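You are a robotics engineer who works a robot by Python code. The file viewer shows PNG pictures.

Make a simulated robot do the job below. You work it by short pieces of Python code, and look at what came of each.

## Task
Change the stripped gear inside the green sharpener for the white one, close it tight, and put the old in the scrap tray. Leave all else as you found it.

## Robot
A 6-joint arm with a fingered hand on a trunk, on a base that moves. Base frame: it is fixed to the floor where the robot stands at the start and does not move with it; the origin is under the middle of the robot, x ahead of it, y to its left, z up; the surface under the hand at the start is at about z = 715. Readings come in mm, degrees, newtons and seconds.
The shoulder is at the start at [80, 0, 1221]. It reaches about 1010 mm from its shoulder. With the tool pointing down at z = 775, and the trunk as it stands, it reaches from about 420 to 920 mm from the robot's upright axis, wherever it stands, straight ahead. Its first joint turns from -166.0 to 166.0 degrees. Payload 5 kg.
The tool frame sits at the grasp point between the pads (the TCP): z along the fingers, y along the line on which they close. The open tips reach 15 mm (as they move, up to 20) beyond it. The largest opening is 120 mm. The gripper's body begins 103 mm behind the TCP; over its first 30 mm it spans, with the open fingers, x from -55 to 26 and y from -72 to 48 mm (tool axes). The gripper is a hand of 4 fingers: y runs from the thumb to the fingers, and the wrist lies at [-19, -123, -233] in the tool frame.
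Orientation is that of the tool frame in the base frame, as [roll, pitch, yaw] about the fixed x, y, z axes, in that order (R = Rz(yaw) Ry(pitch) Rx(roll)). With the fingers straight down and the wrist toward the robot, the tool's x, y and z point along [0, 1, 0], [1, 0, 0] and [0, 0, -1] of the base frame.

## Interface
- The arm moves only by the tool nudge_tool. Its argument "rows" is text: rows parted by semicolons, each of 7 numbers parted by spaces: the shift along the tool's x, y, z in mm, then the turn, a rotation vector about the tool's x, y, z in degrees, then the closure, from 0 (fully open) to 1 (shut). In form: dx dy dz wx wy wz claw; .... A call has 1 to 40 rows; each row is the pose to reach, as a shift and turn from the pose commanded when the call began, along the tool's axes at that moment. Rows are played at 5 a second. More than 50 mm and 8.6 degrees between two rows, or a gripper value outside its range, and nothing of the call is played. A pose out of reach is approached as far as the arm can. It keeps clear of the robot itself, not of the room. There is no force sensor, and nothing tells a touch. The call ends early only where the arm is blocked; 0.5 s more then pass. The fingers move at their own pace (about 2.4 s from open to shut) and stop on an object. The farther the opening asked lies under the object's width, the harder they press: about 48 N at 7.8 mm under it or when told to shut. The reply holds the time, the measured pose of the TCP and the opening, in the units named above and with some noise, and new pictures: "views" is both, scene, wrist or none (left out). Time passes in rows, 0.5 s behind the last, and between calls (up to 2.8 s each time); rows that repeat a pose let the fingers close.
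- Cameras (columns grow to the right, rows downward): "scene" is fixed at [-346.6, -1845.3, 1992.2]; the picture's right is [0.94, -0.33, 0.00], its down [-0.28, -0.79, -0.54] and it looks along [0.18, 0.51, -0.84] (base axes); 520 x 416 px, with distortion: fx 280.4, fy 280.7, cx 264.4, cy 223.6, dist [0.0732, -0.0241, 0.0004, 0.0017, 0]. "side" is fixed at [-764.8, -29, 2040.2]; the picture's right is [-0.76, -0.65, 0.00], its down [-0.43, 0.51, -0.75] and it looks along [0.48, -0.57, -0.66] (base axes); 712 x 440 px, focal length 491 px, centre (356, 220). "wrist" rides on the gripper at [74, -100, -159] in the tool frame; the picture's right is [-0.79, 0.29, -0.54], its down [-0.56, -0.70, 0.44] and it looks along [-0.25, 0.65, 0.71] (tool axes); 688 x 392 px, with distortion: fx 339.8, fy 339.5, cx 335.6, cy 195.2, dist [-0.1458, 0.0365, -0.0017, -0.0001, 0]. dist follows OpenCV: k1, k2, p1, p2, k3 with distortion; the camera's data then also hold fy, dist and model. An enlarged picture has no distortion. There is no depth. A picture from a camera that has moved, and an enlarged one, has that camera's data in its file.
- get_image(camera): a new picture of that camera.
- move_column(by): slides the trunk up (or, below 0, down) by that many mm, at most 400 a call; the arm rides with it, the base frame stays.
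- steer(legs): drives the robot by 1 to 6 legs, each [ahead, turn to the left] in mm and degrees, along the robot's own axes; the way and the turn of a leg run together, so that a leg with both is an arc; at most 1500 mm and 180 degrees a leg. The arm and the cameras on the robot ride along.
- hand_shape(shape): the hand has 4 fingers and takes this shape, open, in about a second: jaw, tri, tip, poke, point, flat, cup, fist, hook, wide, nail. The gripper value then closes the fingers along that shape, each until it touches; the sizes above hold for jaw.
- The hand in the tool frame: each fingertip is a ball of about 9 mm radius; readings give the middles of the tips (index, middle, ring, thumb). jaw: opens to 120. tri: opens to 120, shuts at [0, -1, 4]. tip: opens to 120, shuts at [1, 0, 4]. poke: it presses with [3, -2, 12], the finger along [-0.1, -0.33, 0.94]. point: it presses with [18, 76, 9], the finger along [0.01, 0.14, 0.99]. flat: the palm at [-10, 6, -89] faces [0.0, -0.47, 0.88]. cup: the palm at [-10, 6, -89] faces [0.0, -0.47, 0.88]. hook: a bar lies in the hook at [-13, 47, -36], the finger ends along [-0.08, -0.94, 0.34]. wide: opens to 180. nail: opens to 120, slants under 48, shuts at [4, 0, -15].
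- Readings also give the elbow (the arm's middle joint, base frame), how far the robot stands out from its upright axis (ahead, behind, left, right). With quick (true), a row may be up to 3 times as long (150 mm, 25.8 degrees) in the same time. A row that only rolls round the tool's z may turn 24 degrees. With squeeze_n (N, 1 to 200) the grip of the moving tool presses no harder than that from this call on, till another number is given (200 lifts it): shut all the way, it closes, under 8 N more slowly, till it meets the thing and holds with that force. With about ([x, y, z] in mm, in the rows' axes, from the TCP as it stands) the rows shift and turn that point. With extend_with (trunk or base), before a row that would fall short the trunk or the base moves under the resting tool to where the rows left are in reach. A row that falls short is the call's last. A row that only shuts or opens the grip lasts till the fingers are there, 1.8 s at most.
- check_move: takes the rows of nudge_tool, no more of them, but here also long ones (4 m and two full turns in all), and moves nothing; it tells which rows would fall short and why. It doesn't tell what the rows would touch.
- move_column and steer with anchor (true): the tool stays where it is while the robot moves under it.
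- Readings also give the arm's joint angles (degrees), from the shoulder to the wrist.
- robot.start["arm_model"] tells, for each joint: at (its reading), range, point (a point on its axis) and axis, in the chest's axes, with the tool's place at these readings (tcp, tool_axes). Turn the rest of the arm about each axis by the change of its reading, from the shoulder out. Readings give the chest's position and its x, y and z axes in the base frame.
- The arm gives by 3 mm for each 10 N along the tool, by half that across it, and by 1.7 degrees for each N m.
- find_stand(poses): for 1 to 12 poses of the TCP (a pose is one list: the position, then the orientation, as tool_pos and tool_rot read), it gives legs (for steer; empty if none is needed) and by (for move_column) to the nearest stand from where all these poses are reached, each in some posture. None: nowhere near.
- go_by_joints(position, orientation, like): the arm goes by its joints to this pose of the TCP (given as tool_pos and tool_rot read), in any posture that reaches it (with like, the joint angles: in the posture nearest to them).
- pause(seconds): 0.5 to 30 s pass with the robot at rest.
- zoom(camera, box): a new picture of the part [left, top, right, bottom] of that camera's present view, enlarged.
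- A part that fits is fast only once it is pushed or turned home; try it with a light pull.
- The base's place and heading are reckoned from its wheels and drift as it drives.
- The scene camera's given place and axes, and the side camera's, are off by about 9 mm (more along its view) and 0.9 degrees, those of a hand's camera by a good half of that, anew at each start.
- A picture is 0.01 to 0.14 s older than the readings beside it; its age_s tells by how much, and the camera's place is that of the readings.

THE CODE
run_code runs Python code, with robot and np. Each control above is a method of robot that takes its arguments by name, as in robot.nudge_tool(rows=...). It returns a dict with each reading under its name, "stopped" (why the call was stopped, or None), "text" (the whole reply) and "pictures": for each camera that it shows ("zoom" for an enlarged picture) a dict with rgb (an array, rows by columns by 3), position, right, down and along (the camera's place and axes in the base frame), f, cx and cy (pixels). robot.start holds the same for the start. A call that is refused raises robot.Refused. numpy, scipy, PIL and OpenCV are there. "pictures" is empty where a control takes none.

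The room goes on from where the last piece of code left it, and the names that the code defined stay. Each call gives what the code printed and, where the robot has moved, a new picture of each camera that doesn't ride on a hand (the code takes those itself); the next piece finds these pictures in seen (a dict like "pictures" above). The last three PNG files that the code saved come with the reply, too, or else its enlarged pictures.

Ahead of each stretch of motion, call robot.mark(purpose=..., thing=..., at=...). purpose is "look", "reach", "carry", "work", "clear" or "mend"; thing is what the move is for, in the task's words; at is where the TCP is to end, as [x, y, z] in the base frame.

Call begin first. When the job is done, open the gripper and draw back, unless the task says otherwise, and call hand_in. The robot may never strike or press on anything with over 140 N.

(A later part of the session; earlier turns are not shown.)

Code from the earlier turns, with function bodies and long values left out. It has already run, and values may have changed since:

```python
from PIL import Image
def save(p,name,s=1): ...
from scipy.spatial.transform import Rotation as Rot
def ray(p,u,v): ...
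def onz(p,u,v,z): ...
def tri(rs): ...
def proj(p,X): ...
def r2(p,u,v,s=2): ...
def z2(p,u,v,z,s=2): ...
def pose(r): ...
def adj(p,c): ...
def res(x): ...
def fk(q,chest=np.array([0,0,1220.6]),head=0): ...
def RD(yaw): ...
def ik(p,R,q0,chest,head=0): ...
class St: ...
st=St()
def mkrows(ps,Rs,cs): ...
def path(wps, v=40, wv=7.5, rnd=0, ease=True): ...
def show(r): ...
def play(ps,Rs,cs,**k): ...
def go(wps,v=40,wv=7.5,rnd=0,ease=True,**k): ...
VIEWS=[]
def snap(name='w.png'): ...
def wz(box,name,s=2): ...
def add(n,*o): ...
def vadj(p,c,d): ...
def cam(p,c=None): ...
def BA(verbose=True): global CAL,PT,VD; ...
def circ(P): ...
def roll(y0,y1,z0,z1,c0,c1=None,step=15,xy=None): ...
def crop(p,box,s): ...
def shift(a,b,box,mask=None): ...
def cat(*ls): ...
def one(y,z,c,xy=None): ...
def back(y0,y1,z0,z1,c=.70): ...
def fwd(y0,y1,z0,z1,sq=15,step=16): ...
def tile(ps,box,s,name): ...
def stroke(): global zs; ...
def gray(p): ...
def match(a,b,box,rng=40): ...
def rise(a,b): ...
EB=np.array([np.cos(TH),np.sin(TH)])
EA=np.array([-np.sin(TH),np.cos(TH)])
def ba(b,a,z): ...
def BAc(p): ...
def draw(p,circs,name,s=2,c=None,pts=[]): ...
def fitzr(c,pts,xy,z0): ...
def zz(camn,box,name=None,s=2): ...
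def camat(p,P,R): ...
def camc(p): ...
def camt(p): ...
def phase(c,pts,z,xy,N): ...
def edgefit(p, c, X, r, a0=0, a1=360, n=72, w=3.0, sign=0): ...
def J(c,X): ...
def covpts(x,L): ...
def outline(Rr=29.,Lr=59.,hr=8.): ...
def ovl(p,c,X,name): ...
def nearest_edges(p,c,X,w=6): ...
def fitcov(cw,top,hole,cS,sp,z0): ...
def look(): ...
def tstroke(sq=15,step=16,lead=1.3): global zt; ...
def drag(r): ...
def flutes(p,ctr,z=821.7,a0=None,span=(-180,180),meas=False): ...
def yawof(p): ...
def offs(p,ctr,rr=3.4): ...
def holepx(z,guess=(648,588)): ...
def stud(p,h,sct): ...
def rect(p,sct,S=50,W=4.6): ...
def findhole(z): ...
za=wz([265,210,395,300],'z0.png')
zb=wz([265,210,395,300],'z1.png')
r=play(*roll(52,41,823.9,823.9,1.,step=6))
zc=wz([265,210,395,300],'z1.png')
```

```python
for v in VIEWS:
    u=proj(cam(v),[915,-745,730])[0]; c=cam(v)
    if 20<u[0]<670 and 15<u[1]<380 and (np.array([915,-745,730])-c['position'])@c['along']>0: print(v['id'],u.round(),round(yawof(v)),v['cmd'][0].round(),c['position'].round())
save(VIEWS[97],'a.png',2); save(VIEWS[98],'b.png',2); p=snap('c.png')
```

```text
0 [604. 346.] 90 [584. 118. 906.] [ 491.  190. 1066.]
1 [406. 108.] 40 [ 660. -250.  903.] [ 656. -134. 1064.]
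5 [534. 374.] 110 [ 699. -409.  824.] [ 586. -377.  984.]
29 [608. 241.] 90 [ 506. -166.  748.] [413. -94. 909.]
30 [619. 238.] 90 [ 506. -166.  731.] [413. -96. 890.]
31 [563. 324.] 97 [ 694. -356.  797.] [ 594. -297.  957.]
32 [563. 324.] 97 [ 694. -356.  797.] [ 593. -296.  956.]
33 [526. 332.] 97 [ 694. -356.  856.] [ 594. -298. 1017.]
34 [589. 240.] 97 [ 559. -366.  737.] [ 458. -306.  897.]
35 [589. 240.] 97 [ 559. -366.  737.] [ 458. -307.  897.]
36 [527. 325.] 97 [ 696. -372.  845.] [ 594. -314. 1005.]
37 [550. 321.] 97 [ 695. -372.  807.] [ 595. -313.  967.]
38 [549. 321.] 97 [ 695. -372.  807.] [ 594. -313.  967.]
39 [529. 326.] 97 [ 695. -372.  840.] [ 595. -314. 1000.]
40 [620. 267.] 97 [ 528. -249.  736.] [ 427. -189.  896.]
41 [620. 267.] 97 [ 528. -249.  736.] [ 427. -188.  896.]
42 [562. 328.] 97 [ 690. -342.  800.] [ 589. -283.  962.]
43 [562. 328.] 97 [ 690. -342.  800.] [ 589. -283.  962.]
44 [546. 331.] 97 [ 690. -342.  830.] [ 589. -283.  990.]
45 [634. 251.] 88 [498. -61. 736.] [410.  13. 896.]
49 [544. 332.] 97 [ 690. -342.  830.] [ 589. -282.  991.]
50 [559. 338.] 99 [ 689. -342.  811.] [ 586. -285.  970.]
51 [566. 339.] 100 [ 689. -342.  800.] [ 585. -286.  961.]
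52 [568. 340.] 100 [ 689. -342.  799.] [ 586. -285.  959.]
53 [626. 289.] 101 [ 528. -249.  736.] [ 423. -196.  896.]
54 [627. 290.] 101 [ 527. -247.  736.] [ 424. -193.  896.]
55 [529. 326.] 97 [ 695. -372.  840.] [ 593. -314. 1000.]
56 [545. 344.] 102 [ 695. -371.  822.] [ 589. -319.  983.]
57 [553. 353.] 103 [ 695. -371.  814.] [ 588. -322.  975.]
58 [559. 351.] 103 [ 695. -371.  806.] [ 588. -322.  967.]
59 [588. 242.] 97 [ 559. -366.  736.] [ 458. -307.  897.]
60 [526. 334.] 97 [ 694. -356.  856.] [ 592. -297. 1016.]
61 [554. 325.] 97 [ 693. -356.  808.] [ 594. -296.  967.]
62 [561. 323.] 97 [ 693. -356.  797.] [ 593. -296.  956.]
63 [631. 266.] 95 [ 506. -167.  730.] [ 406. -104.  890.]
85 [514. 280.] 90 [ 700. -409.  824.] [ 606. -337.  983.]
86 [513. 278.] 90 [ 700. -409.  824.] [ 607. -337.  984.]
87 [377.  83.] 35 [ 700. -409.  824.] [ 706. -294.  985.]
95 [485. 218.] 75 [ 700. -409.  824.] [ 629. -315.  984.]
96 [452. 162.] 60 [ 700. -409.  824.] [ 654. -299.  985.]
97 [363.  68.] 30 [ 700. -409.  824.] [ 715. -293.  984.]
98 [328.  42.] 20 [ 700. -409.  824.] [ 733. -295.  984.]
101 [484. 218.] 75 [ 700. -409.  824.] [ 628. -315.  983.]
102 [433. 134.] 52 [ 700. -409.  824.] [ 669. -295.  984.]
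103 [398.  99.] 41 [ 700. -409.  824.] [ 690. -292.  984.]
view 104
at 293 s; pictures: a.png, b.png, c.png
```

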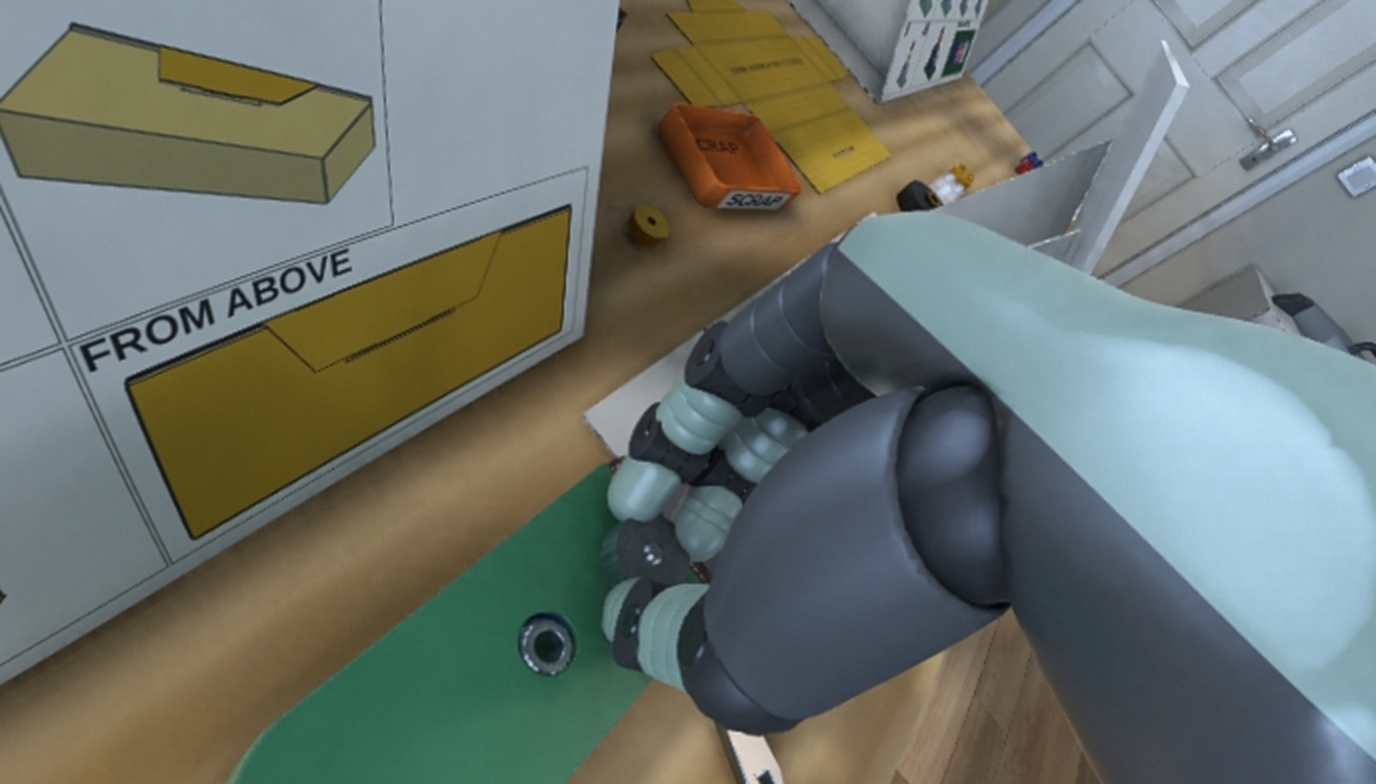

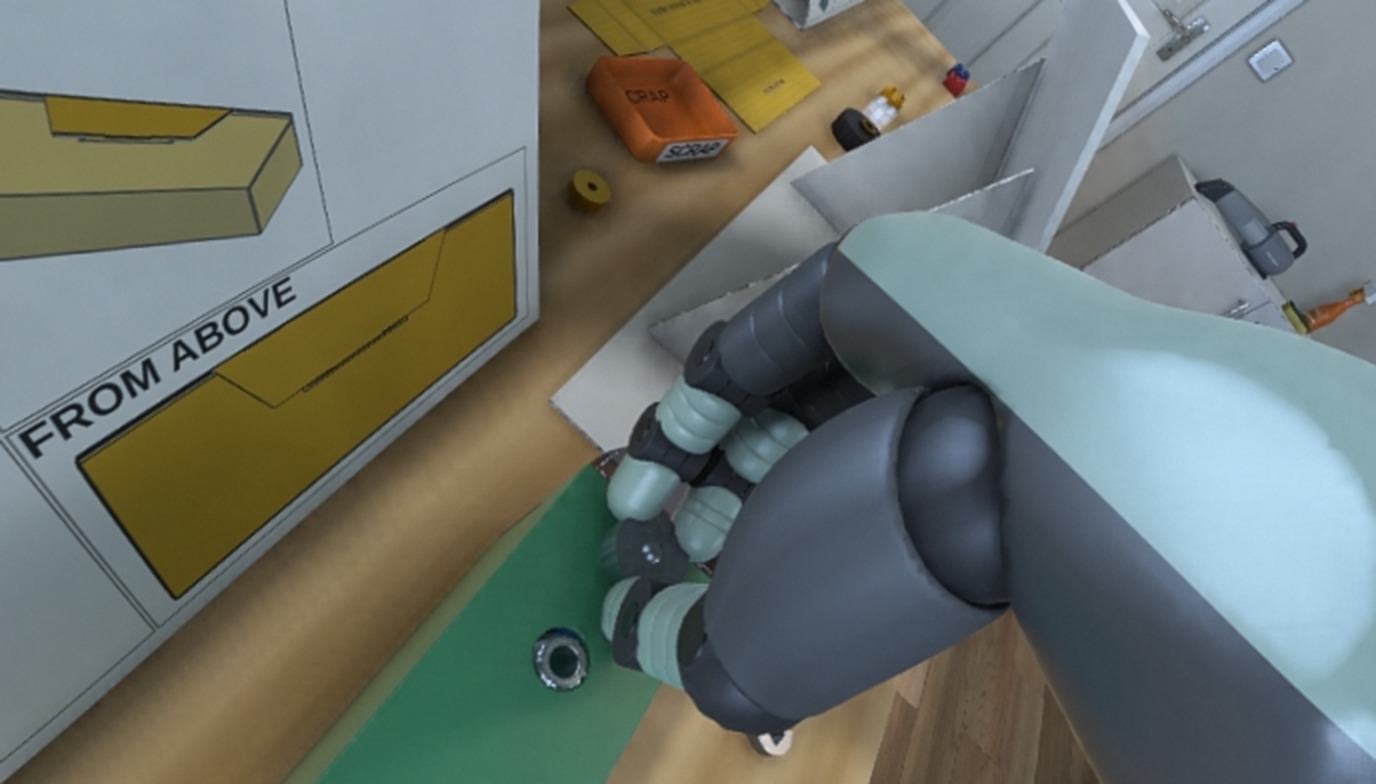

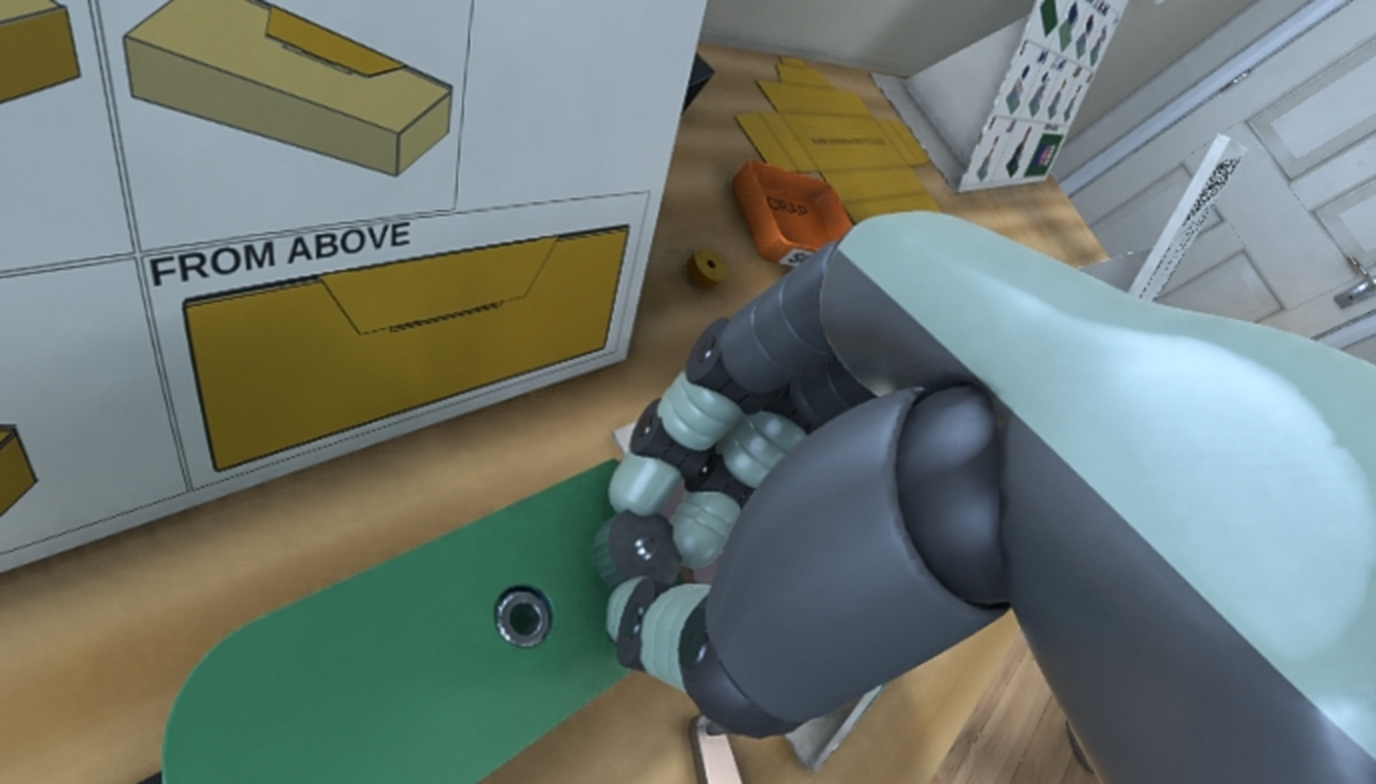

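```python
A=crop(VIEWS[97],(315,40,415,115),6.8);B=crop(VIEWS[98],(280,15,380,90),6.8)
Image.fromarray(np.clip(np.hstack([A,B])*1.4,0,255).astype(np.uint8)).save('a.png')
print(robot.start['arm_model'])
```

```text
{'at': [-14.52, 22.86, 0.0, 127.98, -9.53, -114.43, 7.72], 'range': [[-164.0, 164.0], [-66.0, 124.0], [0.0, 0.0], [2.0, 147.0], [-164.0, 164.0], [-115.0, 115.0], [-172.0, 172.0]], 'point': [[79.9, 0.0, 105.1], [79.9, 0.0, 0.1], [125.9, 11.9, -112.5], [267.6, 48.6, -360.0], [351.6, 70.3, -283.9], [460.6, 98.6, -82.0], [502.7, 98.6, -137.9]], 'axis': [[0.0001, 0.0, -1.0], [0.2508, -0.968, 0.0], [0.0, 0.0, 0.0], [0.2508, -0.968, 0.0], [0.4716, 0.1221, 0.8733], [0.1074, -0.9909, 0.0806], [0.6018, 0.0002, -0.7986]], 'slides': [False, False, False, False, False, False, False], 'tcp': [583.5, 118.1, -315.0], 'tool_axes': [[-0.0002, 1.0, 0.0002], [1.0, 0.0002, 0.0], [0.0, 0.0002, -1.0]]}
at 293 s; pictures: a.png
```

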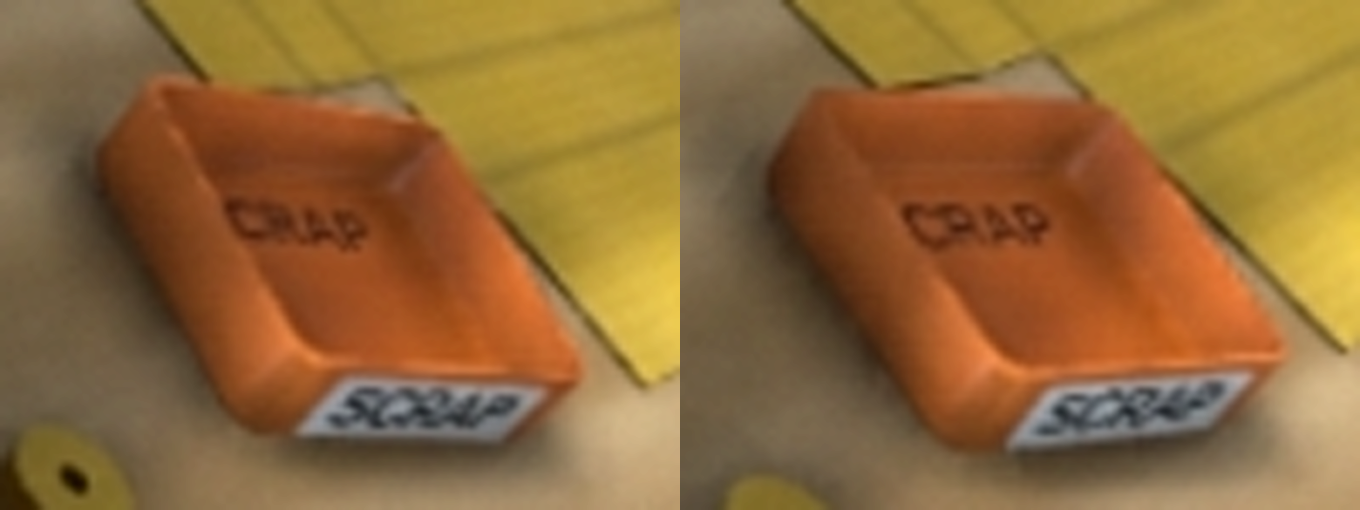

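```python
def px(v,x,y):
    if v==97: return 315+(x+.5)/6.8-.5,40+(y+.5)/6.8-.5
    return 280+(x-680+.5)/6.8-.5,15+(y+.5)/6.8-.5
c97,c98=camc(VIEWS[97]),camc(VIEWS[98])
for v,c,bot,top in [(97,c97,[(240,428),(100,172),(503,446)],[(312,366),(155,76),(438,122),(584,376)]),(98,c98,[(960,446),(770,190),(1225,436)],[(1005,372),(815,88),(1110,102),(1288,354)])]:
    print(v,'bottom',[onz(c,*px(v,*b),717).round(1) for b in bot])
    for zz_ in (738,742,746):
        T=np.array([onz(c,*px(v,*b),zz_) for b in top]);print('  rim',zz_,T[:,:2].round(0).tolist(),T.mean(0).round(1))
print('nut',z2(c98,592,189,728),'foot far corner',z2(c98,810,146,719),'fin rear ends',z2(c98,650,328,719),z2(c98,793,182,719))
```

```text
97 bottom [array([ 866.9, -683.5,  717. ]), array([ 936.3, -696.1,  717. ]), array([ 848.3, -768.9,  717. ])]
  rim 738 [[866.0, -687.0], [944.0, -703.0], [928.0, -799.0], [851.0, -782.0]] [ 896.9 -742.7  738. ]
  rim 742 [[863.0, -680.0], [940.0, -697.0], [924.0, -791.0], [848.0, -774.0]] [ 894.  -735.3  742. ]
  rim 746 [[861.0, -674.0], [937.0, -690.0], [921.0, -782.0], [846.0, -766.0]] [ 891. -728.  746.]
98 bottom [array([ 864.6, -689.5,  717. ]), array([ 934.9, -698.7,  717. ]), array([ 843.7, -774.3,  717. ])]
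  rim 738 [[866.0, -687.0], [941.0, -705.0], [924.0, -800.0], [847.0, -783.0]] [ 894.7 -744.   738. ]
  rim 742 [[864.0, -681.0], [938.0, -698.0], [921.0, -792.0], [846.0, -776.0]] [ 892.1 -736.7  742. ]
  rim 746 [[862.0, -675.0], [935.0, -691.0], [918.0, -784.0], [844.0, -768.0]] [ 889.5 -729.4  746. ]
nut [ 853.8 -613.7  728. ] foot far corner [ 818.9 -915.5  719. ] fin rear ends [ 765.8 -583.   719. ] [ 797.  -839.2  719. ]
at 293 s; pictures: none, as the robot has not moved
```

```python
sc=zz('scene',[180,100,380,260],'a.png'); sd=zz('side',[100,130,360,380],'b.png')
print(robot.start['stands out'],st.r['stands out'])
for yaw in (90,45,10):
    try: print(yaw,robot.find_stand(poses=[[893,-740,745,180,0,yaw],[893,-740,1030,180,0,yaw]])['text'])
    except Exception as e: print(e)
```

```text
[676.0, 296.0, 338.0, 338.0] [750.0, 296.0, 338.0, 478.0]
90 legs: [[0.0, -63.4], [503.1, 0.0], [0.0, 63.4]]
by: 0.0
45 legs: [[0.0, -45.0], [424.3, 0.0], [0.0, 45.0]]
by: 0.0
10 legs: [[0.0, -31.0], [437.3, 0.0], [0.0, 31.0]]
by: 0.0
at 293 s; pictures: scene, side, a.png, b.png
```

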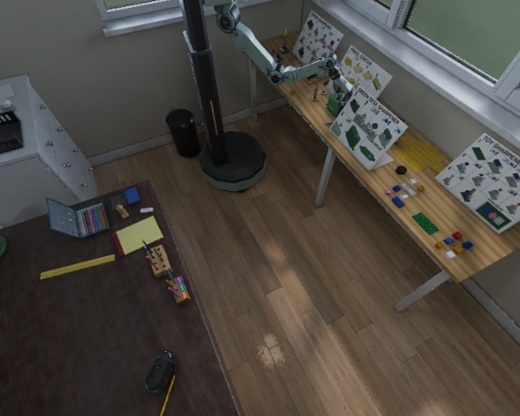

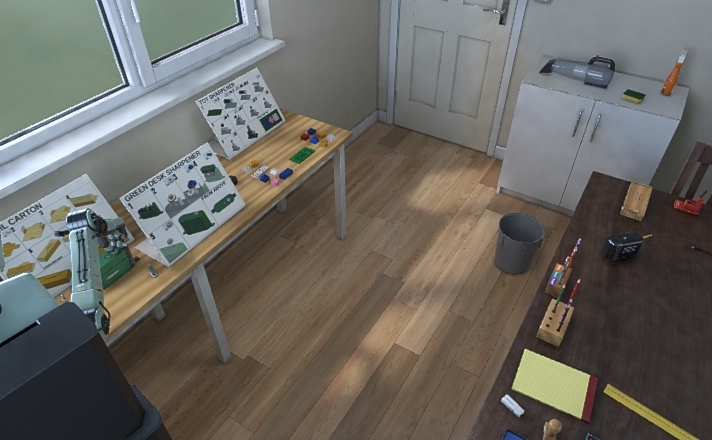

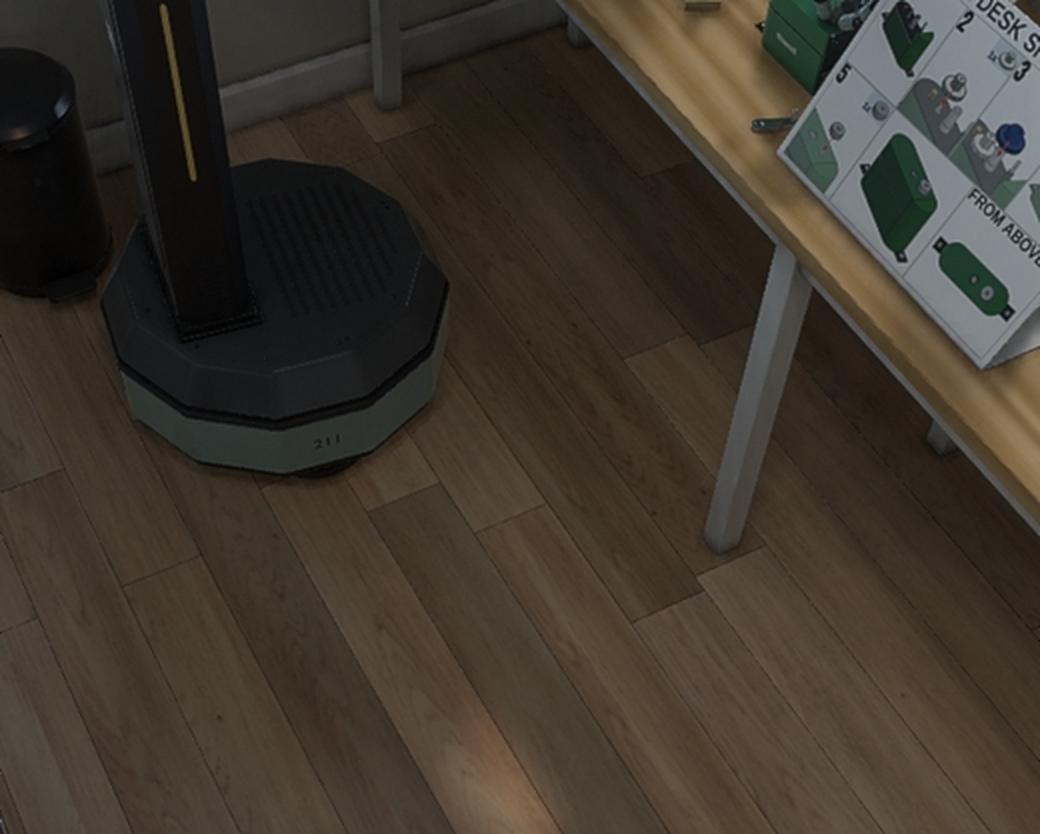

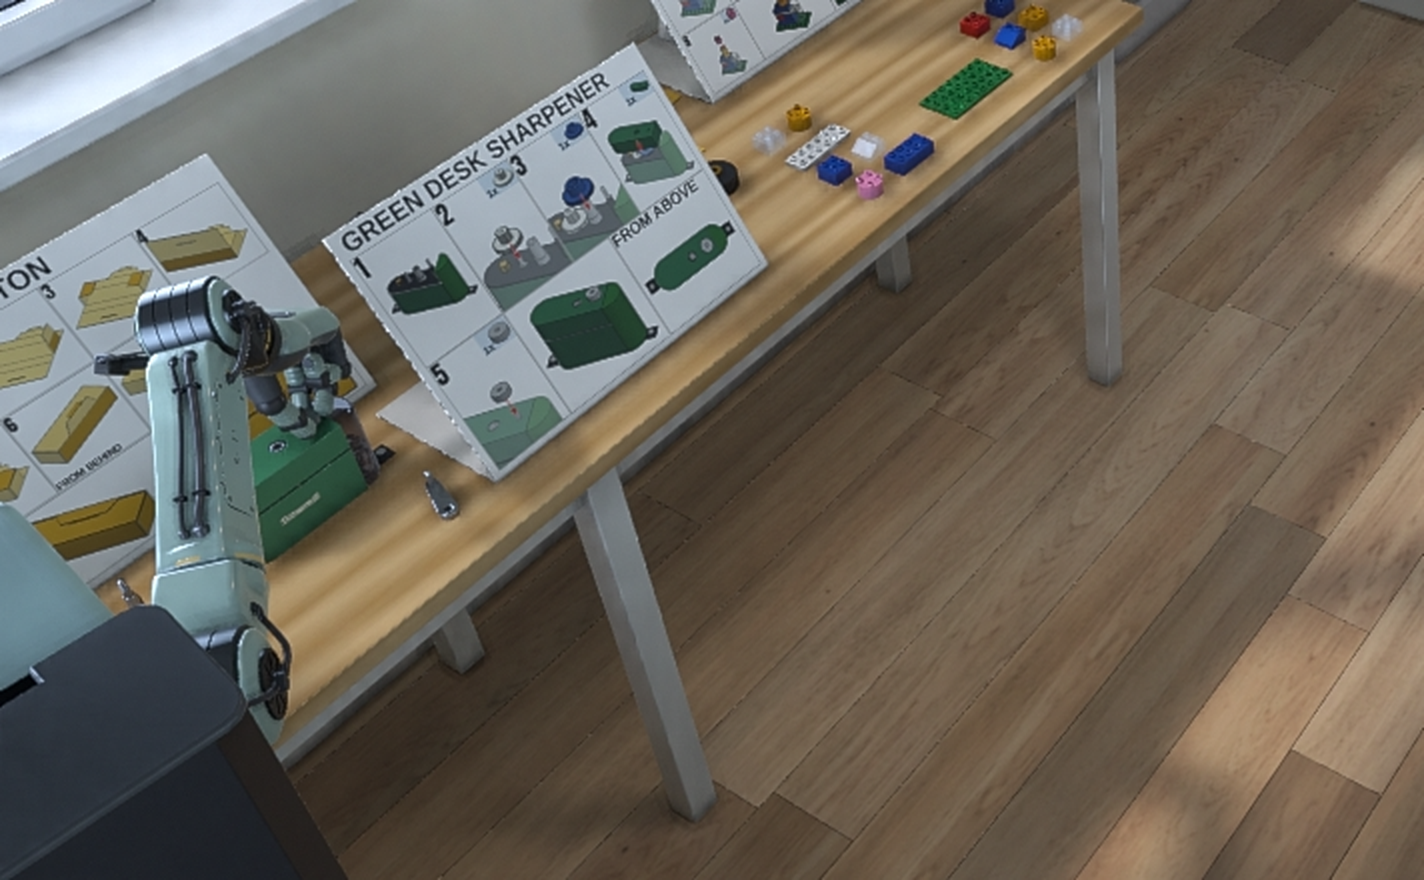

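```python
cs,cd=cam(sc),cam(sd)
print('leg',z2(cs,720,553,0),z2(cs,705,538,0),z2(cs,738,545,0),z2(cd,693,822,0),z2(cd,670,808,0),z2(cd,717,798,0))
print('base rim',[ (z2(cs,u,v,200)).round() for u,v in [(446,290),(430,350),(360,405),(278,425),(180,410),(120,370),(102,305),(408,212),(345,168),(272,160)]])
print('base low',[ (z2(cs,u,v,40)).round() for u,v in [(434,395),(370,452),(285,473),(195,462),(132,418),(330,476)]])
# obstacles as point clouds
def quad(a,b,c,d,n=30):
    a,b,c,d=map(np.array,(a,b,c,d));s,t=np.meshgrid(np.linspace(0,1,n),np.linspace(0,1,n));s=s.ravel()[:,None];t=t.ravel()[:,None]
    return (a*(1-s)+b*s)*(1-t)+(d*(1-s)+c*s)*t
GB=quad((579,-519,719),(726,-498,982),(783,-915,982),(636,-934,719),44)
CB=quad((746,-100,719),(895,-80,982),(953,-496,982),(804,-517,719),44)
fins=np.vstack([quad((766,-583,719),(690,-593,905),(690,-593,905),(590,-607,719),16),quad((797,-839,719),(722,-849,905),(722,-849,905),(622,-862,719),16),quad((990,-410,719),(915,-420,905),(915,-420,905),(800,-435,719),16)])
TB=quad((962,-1112,719),(1109,-1092,982),(1166,-1510,982),(1019,-1528,719),30)
from scipy.spatial import cKDTree
OB=np.vstack([GB,CB,fins,TB]);KT=cKDTree(OB)
q=np.array(st.r['joint angles']);a,b,P=fk(q,np.array(st.r['chest position']));print(a,P.round(),st.r['elbow'])
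draw(sd,[],'b.png',pts=list(fins[::7])+list(GB[::43])+[np.array([893,-740,740.])],c=cd)
```

```text
leg [ 566.2 -640.     0. ] [ 555.6 -603.7    0. ] [ 601.5 -635.     0. ] [ 561.9 -597.9    0. ] [ 603.  -591.4    0. ] [ 566.6 -642.4    0. ]
base rim [array([ 269., -109.,  200.]), array([ 199., -230.,  200.]), array([  55., -305.,  200.]), array([ -81., -302.,  200.]), array([-220., -221.,  200.]), array([-291., -105.,  200.]), array([-288.,   49.,  200.]), array([270.,  94., 200.]), array([199., 240., 200.]), array([ 80., 304., 200.])]
base low [array([ 220., -189.,   40.]), array([  74., -275.,   40.]), array([ -75., -271.,   40.]), array([-213., -197.,   40.]), array([-292.,  -66.,   40.]), array([  -5., -302.,   40.])]
[ 696.7 -408.9  822.5] [[  80.   -0. 1326.]
 [  80.   -0. 1221.]
 [ 147.  -43. 1128.]
 [ 330. -158.  938.]
 [ 426. -220.  952.]
 [ 601. -330. 1056.]
 [ 629. -362. 1000.]] [331.4, -154.0, 939.8]
at 293 s; pictures: b.png
```

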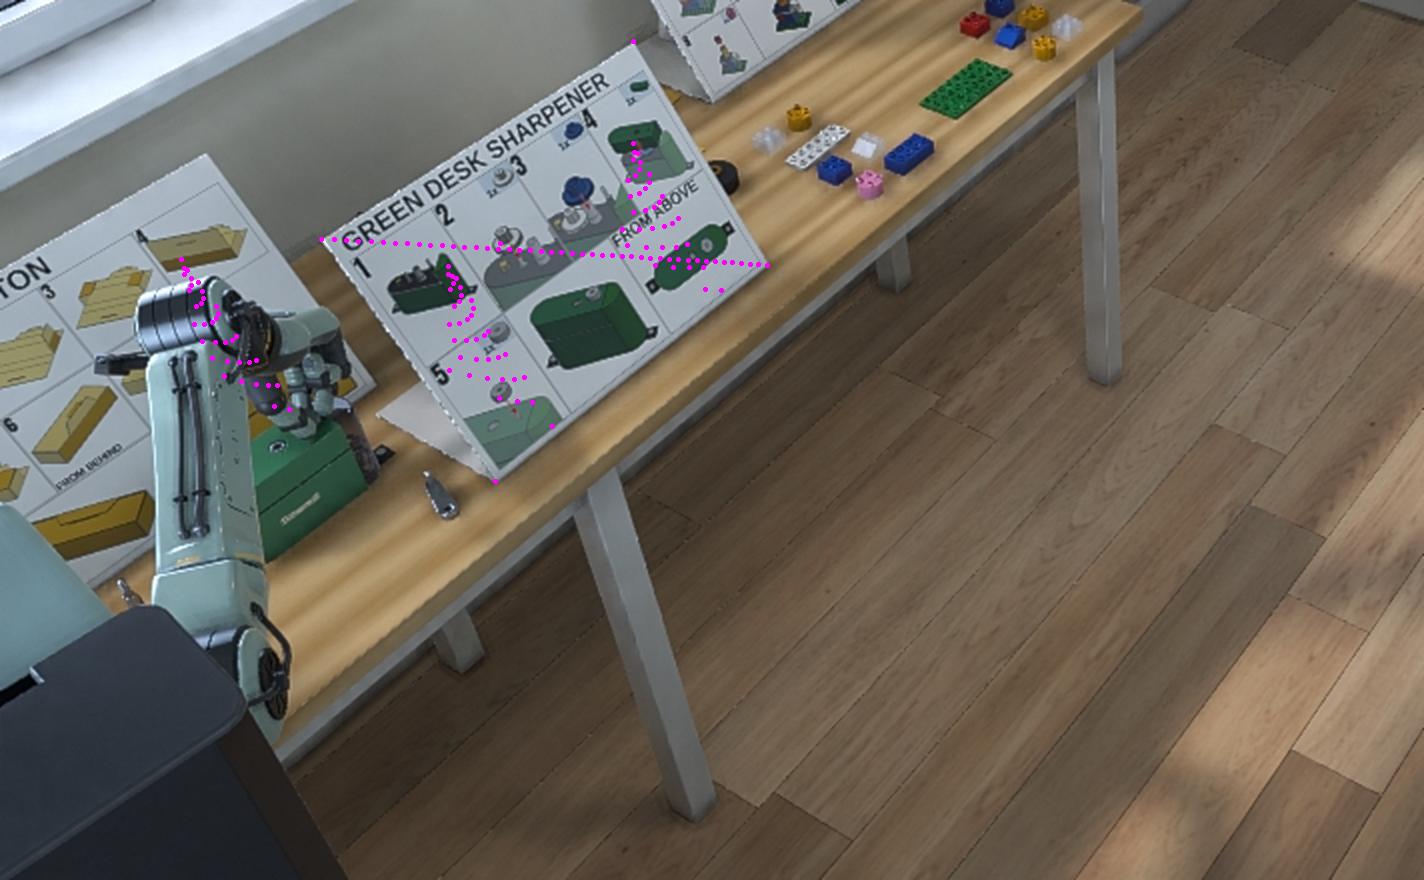

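```python
TRAY=np.array([893.,-740.,742.])
LEG=np.array([[562,-598],[603,-591],[567,-642],[608,-636]])
HB=np.array([[x,y,z] for x in(-60,-15,29) for y in(-80,-40,0,40,75) for z in(-155,-110,-70)]+[[x,y,-35] for x in (-25,25) for y in(-45,50)])
def seg(a,b,n=10): return a+(b-a)*np.linspace(0,1,n)[:,None]
def clear(q,chest,head=0):
    p,R,P=fk(q,chest,head)
    d=lambda X:KT.query(X)[0].min()
    return dict(upper=d(seg(P[1],P[3]))-65,fore=min(d(seg(P[3],P[4],4))-60,d(seg(P[4],P[5],14))-50),wrist=min(d(P[5:6])-60,d(seg(P[5],p+R@[-19,-30,-120],8))-45),hand=d(p+HB@R.T),cam=d(seg(p+R@[74,-100,-159],p+R@[90,-135,-195],3))-35)
def RT(yaw,tx,ty=0): return RD(yaw)@Rot.from_rotvec([tx,ty,0],degrees=True).as_matrix()
print((RT(90,20)@[-19,-123,-233]).round(),(RT(90,-20)@[-19,-123,-233]).round())
out=[]
for bx,by in [(150,-620),(180,-500),(230,-400),(300,-300),(360,-200),(200,-800),(260,-900),(330,-1000)]:
    lc=np.linalg.norm(LEG-[bx,by],axis=1).min()-310
    for h in (100,170,240,310):
        ch=np.array([bx,by,1220.6+h]);hd=np.degrees(np.arctan2(-700-by,880-bx))
        for tilt in (0,-12,-24):
            for yaw in (-20,0,20,45,70,100,130,160,180):
                R=RT(yaw,tilt);w=TRAY+R@[-19,-123,-233];sh=ch+80*np.array([np.cos(np.radians(hd)),np.sin(np.radians(hd)),0])
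                if np.linalg.norm(w-sh)>745: continue
                q,e=ik(TRAY,R,[0,45,0,50,(yaw-hd-90)*.5,-60,(90+hd-yaw)],ch,hd)
                if e>1: continue
                c=clear(q,ch,hd);out.append((min(c.values()),bx,by,h,tilt,yaw,round(lc),q.round(),{k:round(v) for k,v in c.items()}))
for t in (0,-12,-24):
    print('tilt',t)
    for o in sorted([o for o in out if o[4]==t],key=lambda o:-o[0])[:10]: print(round(o[0]),*o[1:])
```

```text
[-36. -19. 261.] [-195.  -19.  177.]
tilt 0
9 360 -200 170 0 -20 136 [ -8.  43.   0.  28. -39. -66.  89.] {'upper': 99, 'fore': 9, 'wrist': 63, 'hand': 71, 'cam': 134}
5 300 -300 170 0 -20 87 [ -8.  42.   0.  30. -39. -72.  96.] {'upper': 97, 'fore': 5, 'wrist': 63, 'hand': 71, 'cam': 134}
-5 360 -200 240 0 20 136 [ -2.  35.   0.  31. -29. -36.  47.] {'upper': 146, 'fore': -5, 'wrist': 28, 'hand': 92, 'cam': 48}
-17 300 -300 240 0 20 87 [ -3.  31.   0.  38. -33. -44.  58.] {'upper': 151, 'fore': -17, 'wrist': 28, 'hand': 92, 'cam': 48}
-18 330 -1000 240 0 180 119 [ 18.  25.   0.  49.  39. -70. -91.] {'upper': 154, 'fore': -18, 'wrist': 76, 'hand': 100, 'cam': 9}
-21 330 -1000 310 0 160 119 [ 17.  24.   0.  36.  43. -48. -84.] {'upper': 202, 'fore': -10, 'wrist': 33, 'hand': 82, 'cam': -21}
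-21 260 -900 240 0 20 91 [ -8.  33.   0.  35. -38. -76. 109.] {'upper': 187, 'fore': -21, 'wrist': 28, 'hand': 92, 'cam': 48}
-22 330 -1000 240 0 20 119 [ -9.  30.   0.  40. -35. -84. 116.] {'upper': 166, 'fore': -22, 'wrist': 28, 'hand': 92, 'cam': 48}
-24 230 -400 170 0 0 77 [ -7.  37.   0.  39. -38. -69.  84.] {'upper': 129, 'fore': -24, 'wrist': 70, 'hand': 74, 'cam': 82}
-26 360 -200 170 0 0 136 [ -5.  33.   0.  48. -33. -60.  63.] {'upper': 99, 'fore': -26, 'wrist': 70, 'hand': 74, 'cam': 82}
tilt -12
-12 360 -200 100 -12 -20 136 [-12.  36.   0.  49. -49. -78.  86.] {'upper': 66, 'fore': -12, 'wrist': 16, 'hand': 88, 'cam': 122}
-12 360 -200 100 -12 0 136 [ -9.  26.   0.  66. -43. -66.  64.] {'upper': 103, 'fore': -12, 'wrist': 26, 'hand': 86, 'cam': 58}
-25 360 -200 170 -12 0 136 [ -9.  29.   0.  49. -48. -56.  75.] {'upper': 113, 'fore': -25, 'wrist': 26, 'hand': 86, 'cam': 58}
-30 330 -1000 240 -12 180 119 [  23.   27.    0.   40.   53.  -71. -105.] {'upper': 149, 'fore': -30, 'wrist': 75, 'hand': 91, 'cam': 21}
-35 330 -1000 310 -12 160 119 [  21.   25.    0.   28.   64.  -48. -106.] {'upper': 200, 'fore': -35, 'wrist': 21, 'hand': 67, 'cam': -20}
-35 230 -400 170 -12 0 77 [-11.  37.   0.  34. -52. -68.  96.] {'upper': 123, 'fore': -35, 'wrist': 26, 'hand': 86, 'cam': 58}
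-36 360 -200 240 -12 20 136 [ -4.  28.   0.  37. -49. -30.  66.] {'upper': 151, 'fore': -36, 'wrist': 27, 'hand': 96, 'cam': 11}
-40 360 -200 100 -12 20 136 [ -4.  20.   0.  75. -28. -54.  38.] {'upper': 127, 'fore': -40, 'wrist': 27, 'hand': 96, 'cam': 11}
-41 300 -300 100 -12 0 87 [-11.  26.   0.  65. -46. -73.  72.] {'upper': 91, 'fore': -41, 'wrist': 26, 'hand': 86, 'cam': 58}
-41 180 -500 100 -12 0 84 [-11.  39.   0.  43. -50. -81.  93.] {'upper': 122, 'fore': -41, 'wrist': 26, 'hand': 86, 'cam': 58}
tilt -24
-16 330 -1000 170 -24 180 119 [  27.   23.    0.   52.   62.  -81. -103.] {'upper': 127, 'fore': -16, 'wrist': 94, 'hand': 83, 'cam': 43}
-16 360 -200 100 -24 20 136 [ -6.  16.   0.  75. -44. -43.  52.] {'upper': 154, 'fore': -16, 'wrist': 39, 'hand': 85, 'cam': -12}
-17 360 -200 100 -24 0 136 [-13.  23.   0.  64. -58. -61.  77.] {'upper': 120, 'fore': -7, 'wrist': -17, 'hand': 97, 'cam': 56}
-17 300 -300 100 -24 0 87 [-14.  25.   0.  61. -61. -70.  83.] {'upper': 100, 'fore': -15, 'wrist': -17, 'hand': 97, 'cam': 56}
-17 360 -200 170 -24 0 136 [-13.  28.   0.  44. -67. -54.  92.] {'upper': 120, 'fore': -7, 'wrist': -17, 'hand': 97, 'cam': 56}
-18 330 -1000 100 -24 180 119 [ 27.  20.   0.  69.  61. -88. -90.] {'upper': 106, 'fore': -18, 'wrist': 94, 'hand': 83, 'cam': 43}
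-23 330 -1000 240 -24 160 119 [  26.   16.    0.   50.   69.  -60. -102.] {'upper': 192, 'fore': -23, 'wrist': 31, 'hand': 54, 'cam': -14}
-24 330 -1000 170 -24 160 119 [ 26.  10.   0.  70.  62. -66. -87.] {'upper': 182, 'fore': -24, 'wrist': 31, 'hand': 54, 'cam': -14}
-25 330 -1000 100 -24 160 119 [ 26.   9.   0.  85.  58. -72. -76.] {'upper': 156, 'fore': -25, 'wrist': 31, 'hand': 54, 'cam': -14}
-25 360 -200 170 -24 20 136 [ -6.  18.   0.  59. -56. -34.  68.] {'upper': 161, 'fore': -25, 'wrist': 39, 'hand': 85, 'cam': -12}
at 293 s; pictures: none, as the robot has not moved
```

```python
from scipy.optimize import minimize
def evalst(bx,by,h,yaw,tx,ty,z=742,q0=None):
    ch=np.array([bx,by,1220.6+h]);hd=np.degrees(np.arctan2(-700-by,880-bx));R=RT(yaw,tx,ty)
    q,e=ik(np.r_[TRAY[:2],z],R,q0 if q0 is not None else [0,35,0,40,(yaw-hd-90)*.4,-60,(90+hd-yaw)],ch,hd)
    return q,e,clear(q,ch,hd),np.linalg.norm(LEG-[bx,by],axis=1).min()-310
out=[]
for bx,by in [(180,-620),(200,-500),(240,-400),(300,-300),(360,-200),(220,-800),(270,-900),(340,-1000),(400,-1100)]:
    for h in (100,170,240,310):
        ch=np.array([bx,by,1220.6+h]);hd=np.degrees(np.arctan2(-700-by,880-bx))
        for tilt,ty in [(10,0),(20,0),(30,0),(10,12),(10,-12),(20,12),(20,-12),(0,15),(0,-15)]:
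            for yaw in (-20,0,20,45,70,100,130,160,185):
                R=RT(yaw,tilt,ty);w=TRAY+R@[-19,-123,-233];sh=ch+80*np.array([np.cos(np.radians(hd)),np.sin(np.radians(hd)),0])
                if not 670<np.linalg.norm(w-sh)<742: continue
                q,e,c,lc=evalst(bx,by,h,yaw,tilt,ty)
                if e>1: continue
                out.append((min(c.values()),bx,by,h,tilt,ty,yaw,round(lc),q.round(),{k:round(v) for k,v in c.items()}))
for t in (0,10,20,30):
    print('tilt',t)
    for o in sorted([o for o in out if o[4]==t],key=lambda o:-o[0])[:9]: print(round(o[0]),*o[1:])
```

```text
tilt 0
-6 360 -200 240 0 -15 45 136 [ -2.  35.   0.  31. -28. -31.  18.] {'upper': 146, 'fore': -6, 'wrist': 32, 'hand': 98, 'cam': 12}
-17 240 -400 240 0 -15 45 68 [ -5.  34.   0.  31. -41. -43.  45.] {'upper': 171, 'fore': -17, 'wrist': 32, 'hand': 98, 'cam': 12}
-17 270 -900 170 0 -15 20 83 [ -8.  39.   0.  35. -35. -93.  95.] {'upper': 129, 'fore': -17, 'wrist': 62, 'hand': 118, 'cam': 52}
-17 240 -400 170 0 -15 20 68 [ -8.  39.   0.  36. -41. -67.  62.] {'upper': 118, 'fore': -17, 'wrist': 62, 'hand': 118, 'cam': 52}
-17 360 -200 170 0 -15 20 136 [ -7.  35.   0.  43. -37. -57.  43.] {'upper': 95, 'fore': -17, 'wrist': 62, 'hand': 118, 'cam': 52}
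-18 300 -300 240 0 -15 45 87 [ -4.  31.   0.  37. -34. -39.  30.] {'upper': 150, 'fore': -18, 'wrist': 32, 'hand': 98, 'cam': 12}
-18 340 -1000 310 0 -15 185 114 [  17.   20.    0.   42.   46.  -53. -114.] {'upper': 203, 'fore': -18, 'wrist': 26, 'hand': 86, 'cam': -8}
-20 340 -1000 240 0 15 160 114 [ 20.  26.   0.  44.  42. -69. -72.] {'upper': 143, 'fore': -20, 'wrist': 87, 'hand': 97, 'cam': 12}
-20 400 -1100 170 0 15 -20 177 [  -9.   40.    0.   32.  -25. -103.  165.] {'upper': 103, 'fore': -20, 'wrist': 60, 'hand': 62, 'cam': 97}
tilt 10
25 400 -1100 240 10 12 185 177 [ 15.  33.   0.  36.  31. -72. -77.] {'upper': 120, 'fore': 25, 'wrist': 138, 'hand': 120, 'cam': 49}
20 340 -1000 240 10 -12 20 114 [ -3.  37.   0.  30. -24. -85. 104.] {'upper': 152, 'fore': 20, 'wrist': 87, 'hand': 109, 'cam': 78}
11 400 -1100 240 10 0 0 177 [ -4.  34.   0.  36. -19. -89. 137.] {'upper': 141, 'fore': 11, 'wrist': 65, 'hand': 65, 'cam': 114}
10 270 -900 240 10 0 185 83 [  13.   37.    0.   30.   29.  -69. -100.] {'upper': 168, 'fore': 18, 'wrist': 89, 'hand': 111, 'cam': 10}
9 360 -200 170 10 -12 20 136 [ -4.  42.   0.  33. -26. -59.  37.] {'upper': 96, 'fore': 9, 'wrist': 87, 'hand': 109, 'cam': 78}
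7 300 -300 170 10 0 -20 87 [ -4.  42.   0.  34. -28. -73.  87.] {'upper': 100, 'fore': 7, 'wrist': 94, 'hand': 57, 'cam': 157}
6 270 -900 240 10 0 0 83 [ -4.  35.   0.  34. -25. -81. 119.] {'upper': 174, 'fore': 6, 'wrist': 65, 'hand': 65, 'cam': 114}
5 400 -1100 240 10 12 -20 177 [ -6.  36.   0.  30. -20. -88. 165.] {'upper': 148, 'fore': 5, 'wrist': 49, 'hand': 53, 'cam': 133}
3 240 -400 170 10 -12 20 68 [ -4.  43.   0.  32. -30. -67.  55.] {'upper': 125, 'fore': 3, 'wrist': 87, 'hand': 109, 'cam': 78}
tilt 20
42 400 -1100 240 20 12 185 177 [ 11.  38.   0.  30.  21. -71. -70.] {'upper': 130, 'fore': 42, 'wrist': 142, 'hand': 111, 'cam': 52}
37 400 -1100 240 20 -12 -20 177 [  5.  37.   0.  33.  -1. -90. 141.] {'upper': 133, 'fore': 37, 'wrist': 118, 'hand': 53, 'cam': 212}
35 400 -1100 240 20 -12 0 177 [  3.  36.   0.  33.  -7. -89. 124.] {'upper': 135, 'fore': 35, 'wrist': 111, 'hand': 73, 'cam': 162}
35 340 -1000 240 20 -12 -20 114 [  4.  37.   0.  32.  -5. -89. 132.] {'upper': 144, 'fore': 35, 'wrist': 118, 'hand': 53, 'cam': 212}
29 340 -1000 240 20 -12 0 114 [  3.  36.   0.  34. -10. -88. 115.] {'upper': 144, 'fore': 29, 'wrist': 111, 'hand': 73, 'cam': 162}
26 400 -1100 310 20 12 130 177 [ 13.  28.   0.  34.  19. -49. -20.] {'upper': 177, 'fore': 29, 'wrist': 80, 'hand': 121, 'cam': 26}
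26 400 -1100 240 20 -12 20 177 [  2.  35.   0.  37. -13. -87. 107.] {'upper': 134, 'fore': 26, 'wrist': 99, 'hand': 105, 'cam': 113}
20 340 -1000 310 20 0 20 114 [  0.  29.   0.  33. -18. -66. 107.] {'upper': 200, 'fore': 20, 'wrist': 48, 'hand': 88, 'cam': 121}
20 340 -1000 240 20 -12 20 114 [  1.  33.   0.  39. -15. -86.  97.] {'upper': 145, 'fore': 20, 'wrist': 99, 'hand': 105, 'cam': 113}
tilt 30
37 400 -1100 310 30 0 70 177 [  6.  30.   0.  32.  -7. -58.  57.] {'upper': 183, 'fore': 37, 'wrist': 75, 'hand': 105, 'cam': 121}
29 400 -1100 310 30 0 45 177 [  6.  28.   0.  36.  -8. -63.  83.] {'upper': 182, 'fore': 29, 'wrist': 65, 'hand': 107, 'cam': 131}
28 340 -1000 310 30 0 45 114 [  6.  29.   0.  34.  -7. -61.  71.] {'upper': 196, 'fore': 28, 'wrist': 65, 'hand': 107, 'cam': 131}
25 400 -1100 310 30 0 20 177 [  5.  27.   0.  38.  -7. -67. 108.] {'upper': 183, 'fore': 25, 'wrist': 58, 'hand': 84, 'cam': 161}
24 270 -900 240 30 0 130 83 [  6.  37.   0.  33.   4. -64. -29.] {'upper': 169, 'fore': 24, 'wrist': 93, 'hand': 135, 'cam': 33}
24 400 -1100 310 30 0 -20 177 [  3.  27.   0.  37.  -4. -70. 148.] {'upper': 185, 'fore': 24, 'wrist': 53, 'hand': 31, 'cam': 173}
24 400 -1100 310 30 0 0 177 [  4.  27.   0.  38.  -6. -69. 128.] {'upper': 184, 'fore': 24, 'wrist': 55, 'hand': 51, 'cam': 178}
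23 340 -1000 310 30 0 20 114 [  5.  27.   0.  37.  -8. -65.  97.] {'upper': 197, 'fore': 23, 'wrist': 58, 'hand': 84, 'cam': 161}
20 340 -1000 310 30 0 0 114 [  5.  27.   0.  38.  -7. -68. 117.] {'upper': 198, 'fore': 20, 'wrist': 55, 'hand': 51, 'cam': 178}
at 293 s; pictures: none, as the robot has not moved
```

```python
def edge_x(y): return 431+(67-y)*(562-431)/(67+946)
def cost(x,tmax,emin):
    q,e,c,lc=evalst(x[0]*10,x[1]*10,x[2]*5,x[3]*2,x[4],x[5],z=745)
    v=np.array(list(c.values()));m=-8*np.log(np.exp(-v/8).sum())
    return -m+5*e+2*max(0,90-lc)+4*max(0,26-q[3])+3*max(0,np.hypot(x[4],x[5])-tmax)+max(0,emin-(edge_x(x[1]*10)-x[0]*10))+max(0,x[2]*5-320)+max(0,abs(q[5])-105)+max(0,abs(q[6])-155)
for x0 in [(360,-200,200,-10,10,0),(380,-160,240,30,15,-10),(400,-1100,240,185,15,10),(400,-1100,240,0,15,-10),(450,-1250,200,140,10,0)]:
  for tmax in (0.1,18):
    x=np.array(x0,float)/[10,10,5,2,1,1]
    if tmax<1: x[4:]=0
    s=minimize(cost,x,args=(tmax,110),method='Nelder-Mead',options=dict(maxfev=350,initial_simplex=np.vstack([x,x+np.eye(6)*4])))
    x=s.x*[10,10,5,2,1,1];q,e,c,lc=evalst(*x,z=745);print(tmax,x.round(),q.round(),round(e,1),{k:round(v) for k,v in c.items()},round(lc))
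```

```text
0.1 [ 360. -223.  210.  -14.    0.   -0.] [ -8.  41.   0.  26. -41. -59.  88.] 0.0 {'upper': 121, 'fore': 28, 'wrist': 65, 'hand': 70, 'cam': 118} 116
18 [ 362. -251.  204.    7.   15.  -10.] [ -3.  44.   0.  26. -24. -62.  52.] 0.0 {'upper': 119, 'fore': 40, 'wrist': 96, 'hand': 85, 'cam': 125} 90
0.1 [ 362. -252.  269.    5.    3.    1.] [ -4.  35.   0.  26. -37. -43.  72.] 0.0 {'upper': 155, 'fore': 22, 'wrist': 56, 'hand': 76, 'cam': 79} 90
18 [ 362. -251.  242.   38.   13.  -12.] [ -2.  40.   0.  26. -22. -46.  22.] 0.0 {'upper': 143, 'fore': 34, 'wrist': 69, 'hand': 108, 'cam': 55} 90
0.1 [  488. -1221.   274.   208.    -0.     0.] [  17.   34.    0.   26.   42.  -62. -103.] 0.0 {'upper': 154, 'fore': 55, 'wrist': 135, 'hand': 110, 'cam': 70} 274
18 [  454. -1204.   251.   226.    16.    -0.] [   9.   39.    0.   26.   22.  -69. -104.] 0.0 {'upper': 146, 'fore': 55, 'wrist': 121, 'hand': 86, 'cam': 74} 264
0.1 [  463. -1028.   283.   -18.     0.    -0.] [ -5.  33.   0.  26. -17. -92. 155.] 0.0 {'upper': 145, 'fore': 46, 'wrist': 65, 'hand': 71, 'cam': 128} 90
18 [  463. -1028.   295.    -7.     9.   -16.] [  1.  33.   0.  26. -10. -89. 132.] 0.0 {'upper': 153, 'fore': 69, 'wrist': 106, 'hand': 81, 'cam': 156} 90
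0.1 [  449. -1208.   211.   137.     0.    -0.] [  6.  10.   0.  77.   3. -50.  -5.] 0.0 {'upper': 192, 'fore': -41, 'wrist': -9, 'hand': 84, 'cam': -28} 268
18 [  459. -1048.   292.   205.    23.    16.] [  9.  34.   0.  26.  16. -74. -86.] 0.0 {'upper': 152, 'fore': 73, 'wrist': 157, 'hand': 93, 'cam': 84} 110
at 293 s; pictures: none, as the robot has not moved
```

```python
for x0 in [(400,-200,220,-10,8,-5),(420,-120,200,10,8,-5)]:
  for tmax in (0.1,10,18):
    x=np.array(x0,float)/[10,10,5,2,1,1]
    if tmax<1: x[4:]=0
    s=minimize(cost,x,args=(tmax,45),method='Nelder-Mead',options=dict(maxfev=400,initial_simplex=np.vstack([x,x+np.eye(6)*3])))
    x=s.x*[10,10,5,2,1,1];q,e,c,lc=evalst(*x,z=745);print(tmax,x.round(),q.round(),round(e,1),{k:round(v) for k,v in c.items()},round(lc))
print('column foot',[z2(cs,u,v,290).round() for u,v in [(181,340),(262,322),(250,290)]])
print('top',[z2(cs,u,v,290).round() for u,v in [(270,372),(345,362),(420,300),(125,290)]])
```

```text
0.1 [ 413. -227.  253.  -19.    0.   -0.] [ -9.  37.   0.  26. -42. -58.  94.] 0.0 {'upper': 133, 'fore': 46, 'wrist': 64, 'hand': 72, 'cam': 132} 90
10 [ 423. -223.  257.  -13.    6.   -4.] [ -6.  37.   0.  26. -36. -56.  80.] 0.0 {'upper': 137, 'fore': 54, 'wrist': 90, 'hand': 67, 'cam': 136} 90
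18 [ 423. -223.  257.  -13.    6.   -4.] [ -6.  37.   0.  26. -36. -56.  80.] 0.0 {'upper': 137, 'fore': 54, 'wrist': 90, 'hand': 67, 'cam': 136} 90
0.1 [ 423. -223.  254.  -22.    0.   -0.] [ -9.  36.   0.  26. -42. -59.  96.] 0.0 {'upper': 132, 'fore': 48, 'wrist': 64, 'hand': 73, 'cam': 139} 90
10 [ 421. -224.  251.    0.    6.  -10.] [ -7.  38.   0.  26. -37. -55.  66.] 0.0 {'upper': 133, 'fore': 52, 'wrist': 88, 'hand': 85, 'cam': 114} 90
18 [ 423. -223.  253.   11.   13.  -10.] [ -4.  39.   0.  26. -27. -53.  48.] 0.0 {'upper': 138, 'fore': 54, 'wrist': 92, 'hand': 92, 'cam': 109} 90
column foot [array([-190., -162.,  290.]), array([ -59., -166.,  290.]), array([-59., -92., 290.])]
top [array([ -76., -272.,  290.]), array([  39., -291.,  290.]), array([ 192., -203.,  290.]), array([-249.,  -26.,  290.])]
at 293 s; pictures: none, as the robot has not moved
```

```python
robot.mark(purpose='clear',thing='cover nut of the green sharpener',at=[699.8,-408.7,850])
r=play(*cat(one(41,823.9,.7),one(41,826,.7),one(42,835,.7),one(44,850,.7)))
p=snap('a.png'); zn=wz([250,215,380,305],'b.png')
print(r['opening'])
```

```text
t 295.1 pos [699.1, -409.5, 849.8] rot [179.9, -0.1, 44.0] open 36.2 stop None | cmd [ 699.8 -408.7  850. ] 0.7
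   tips [[11.4, 26.5, 3.9], [-12.2, 26.8, 3.5], [-32.6, -8.0, -66.1], [-0.4, -28.0, 3.2]] q [32.7, 42.4, 0.0, 77.5, -8.0, -83.6, 11.5] chest [0.9, -0.7, 1220.1]
view 105
36.2
at 295 s; pictures: scene, side, a.png, b.png
```

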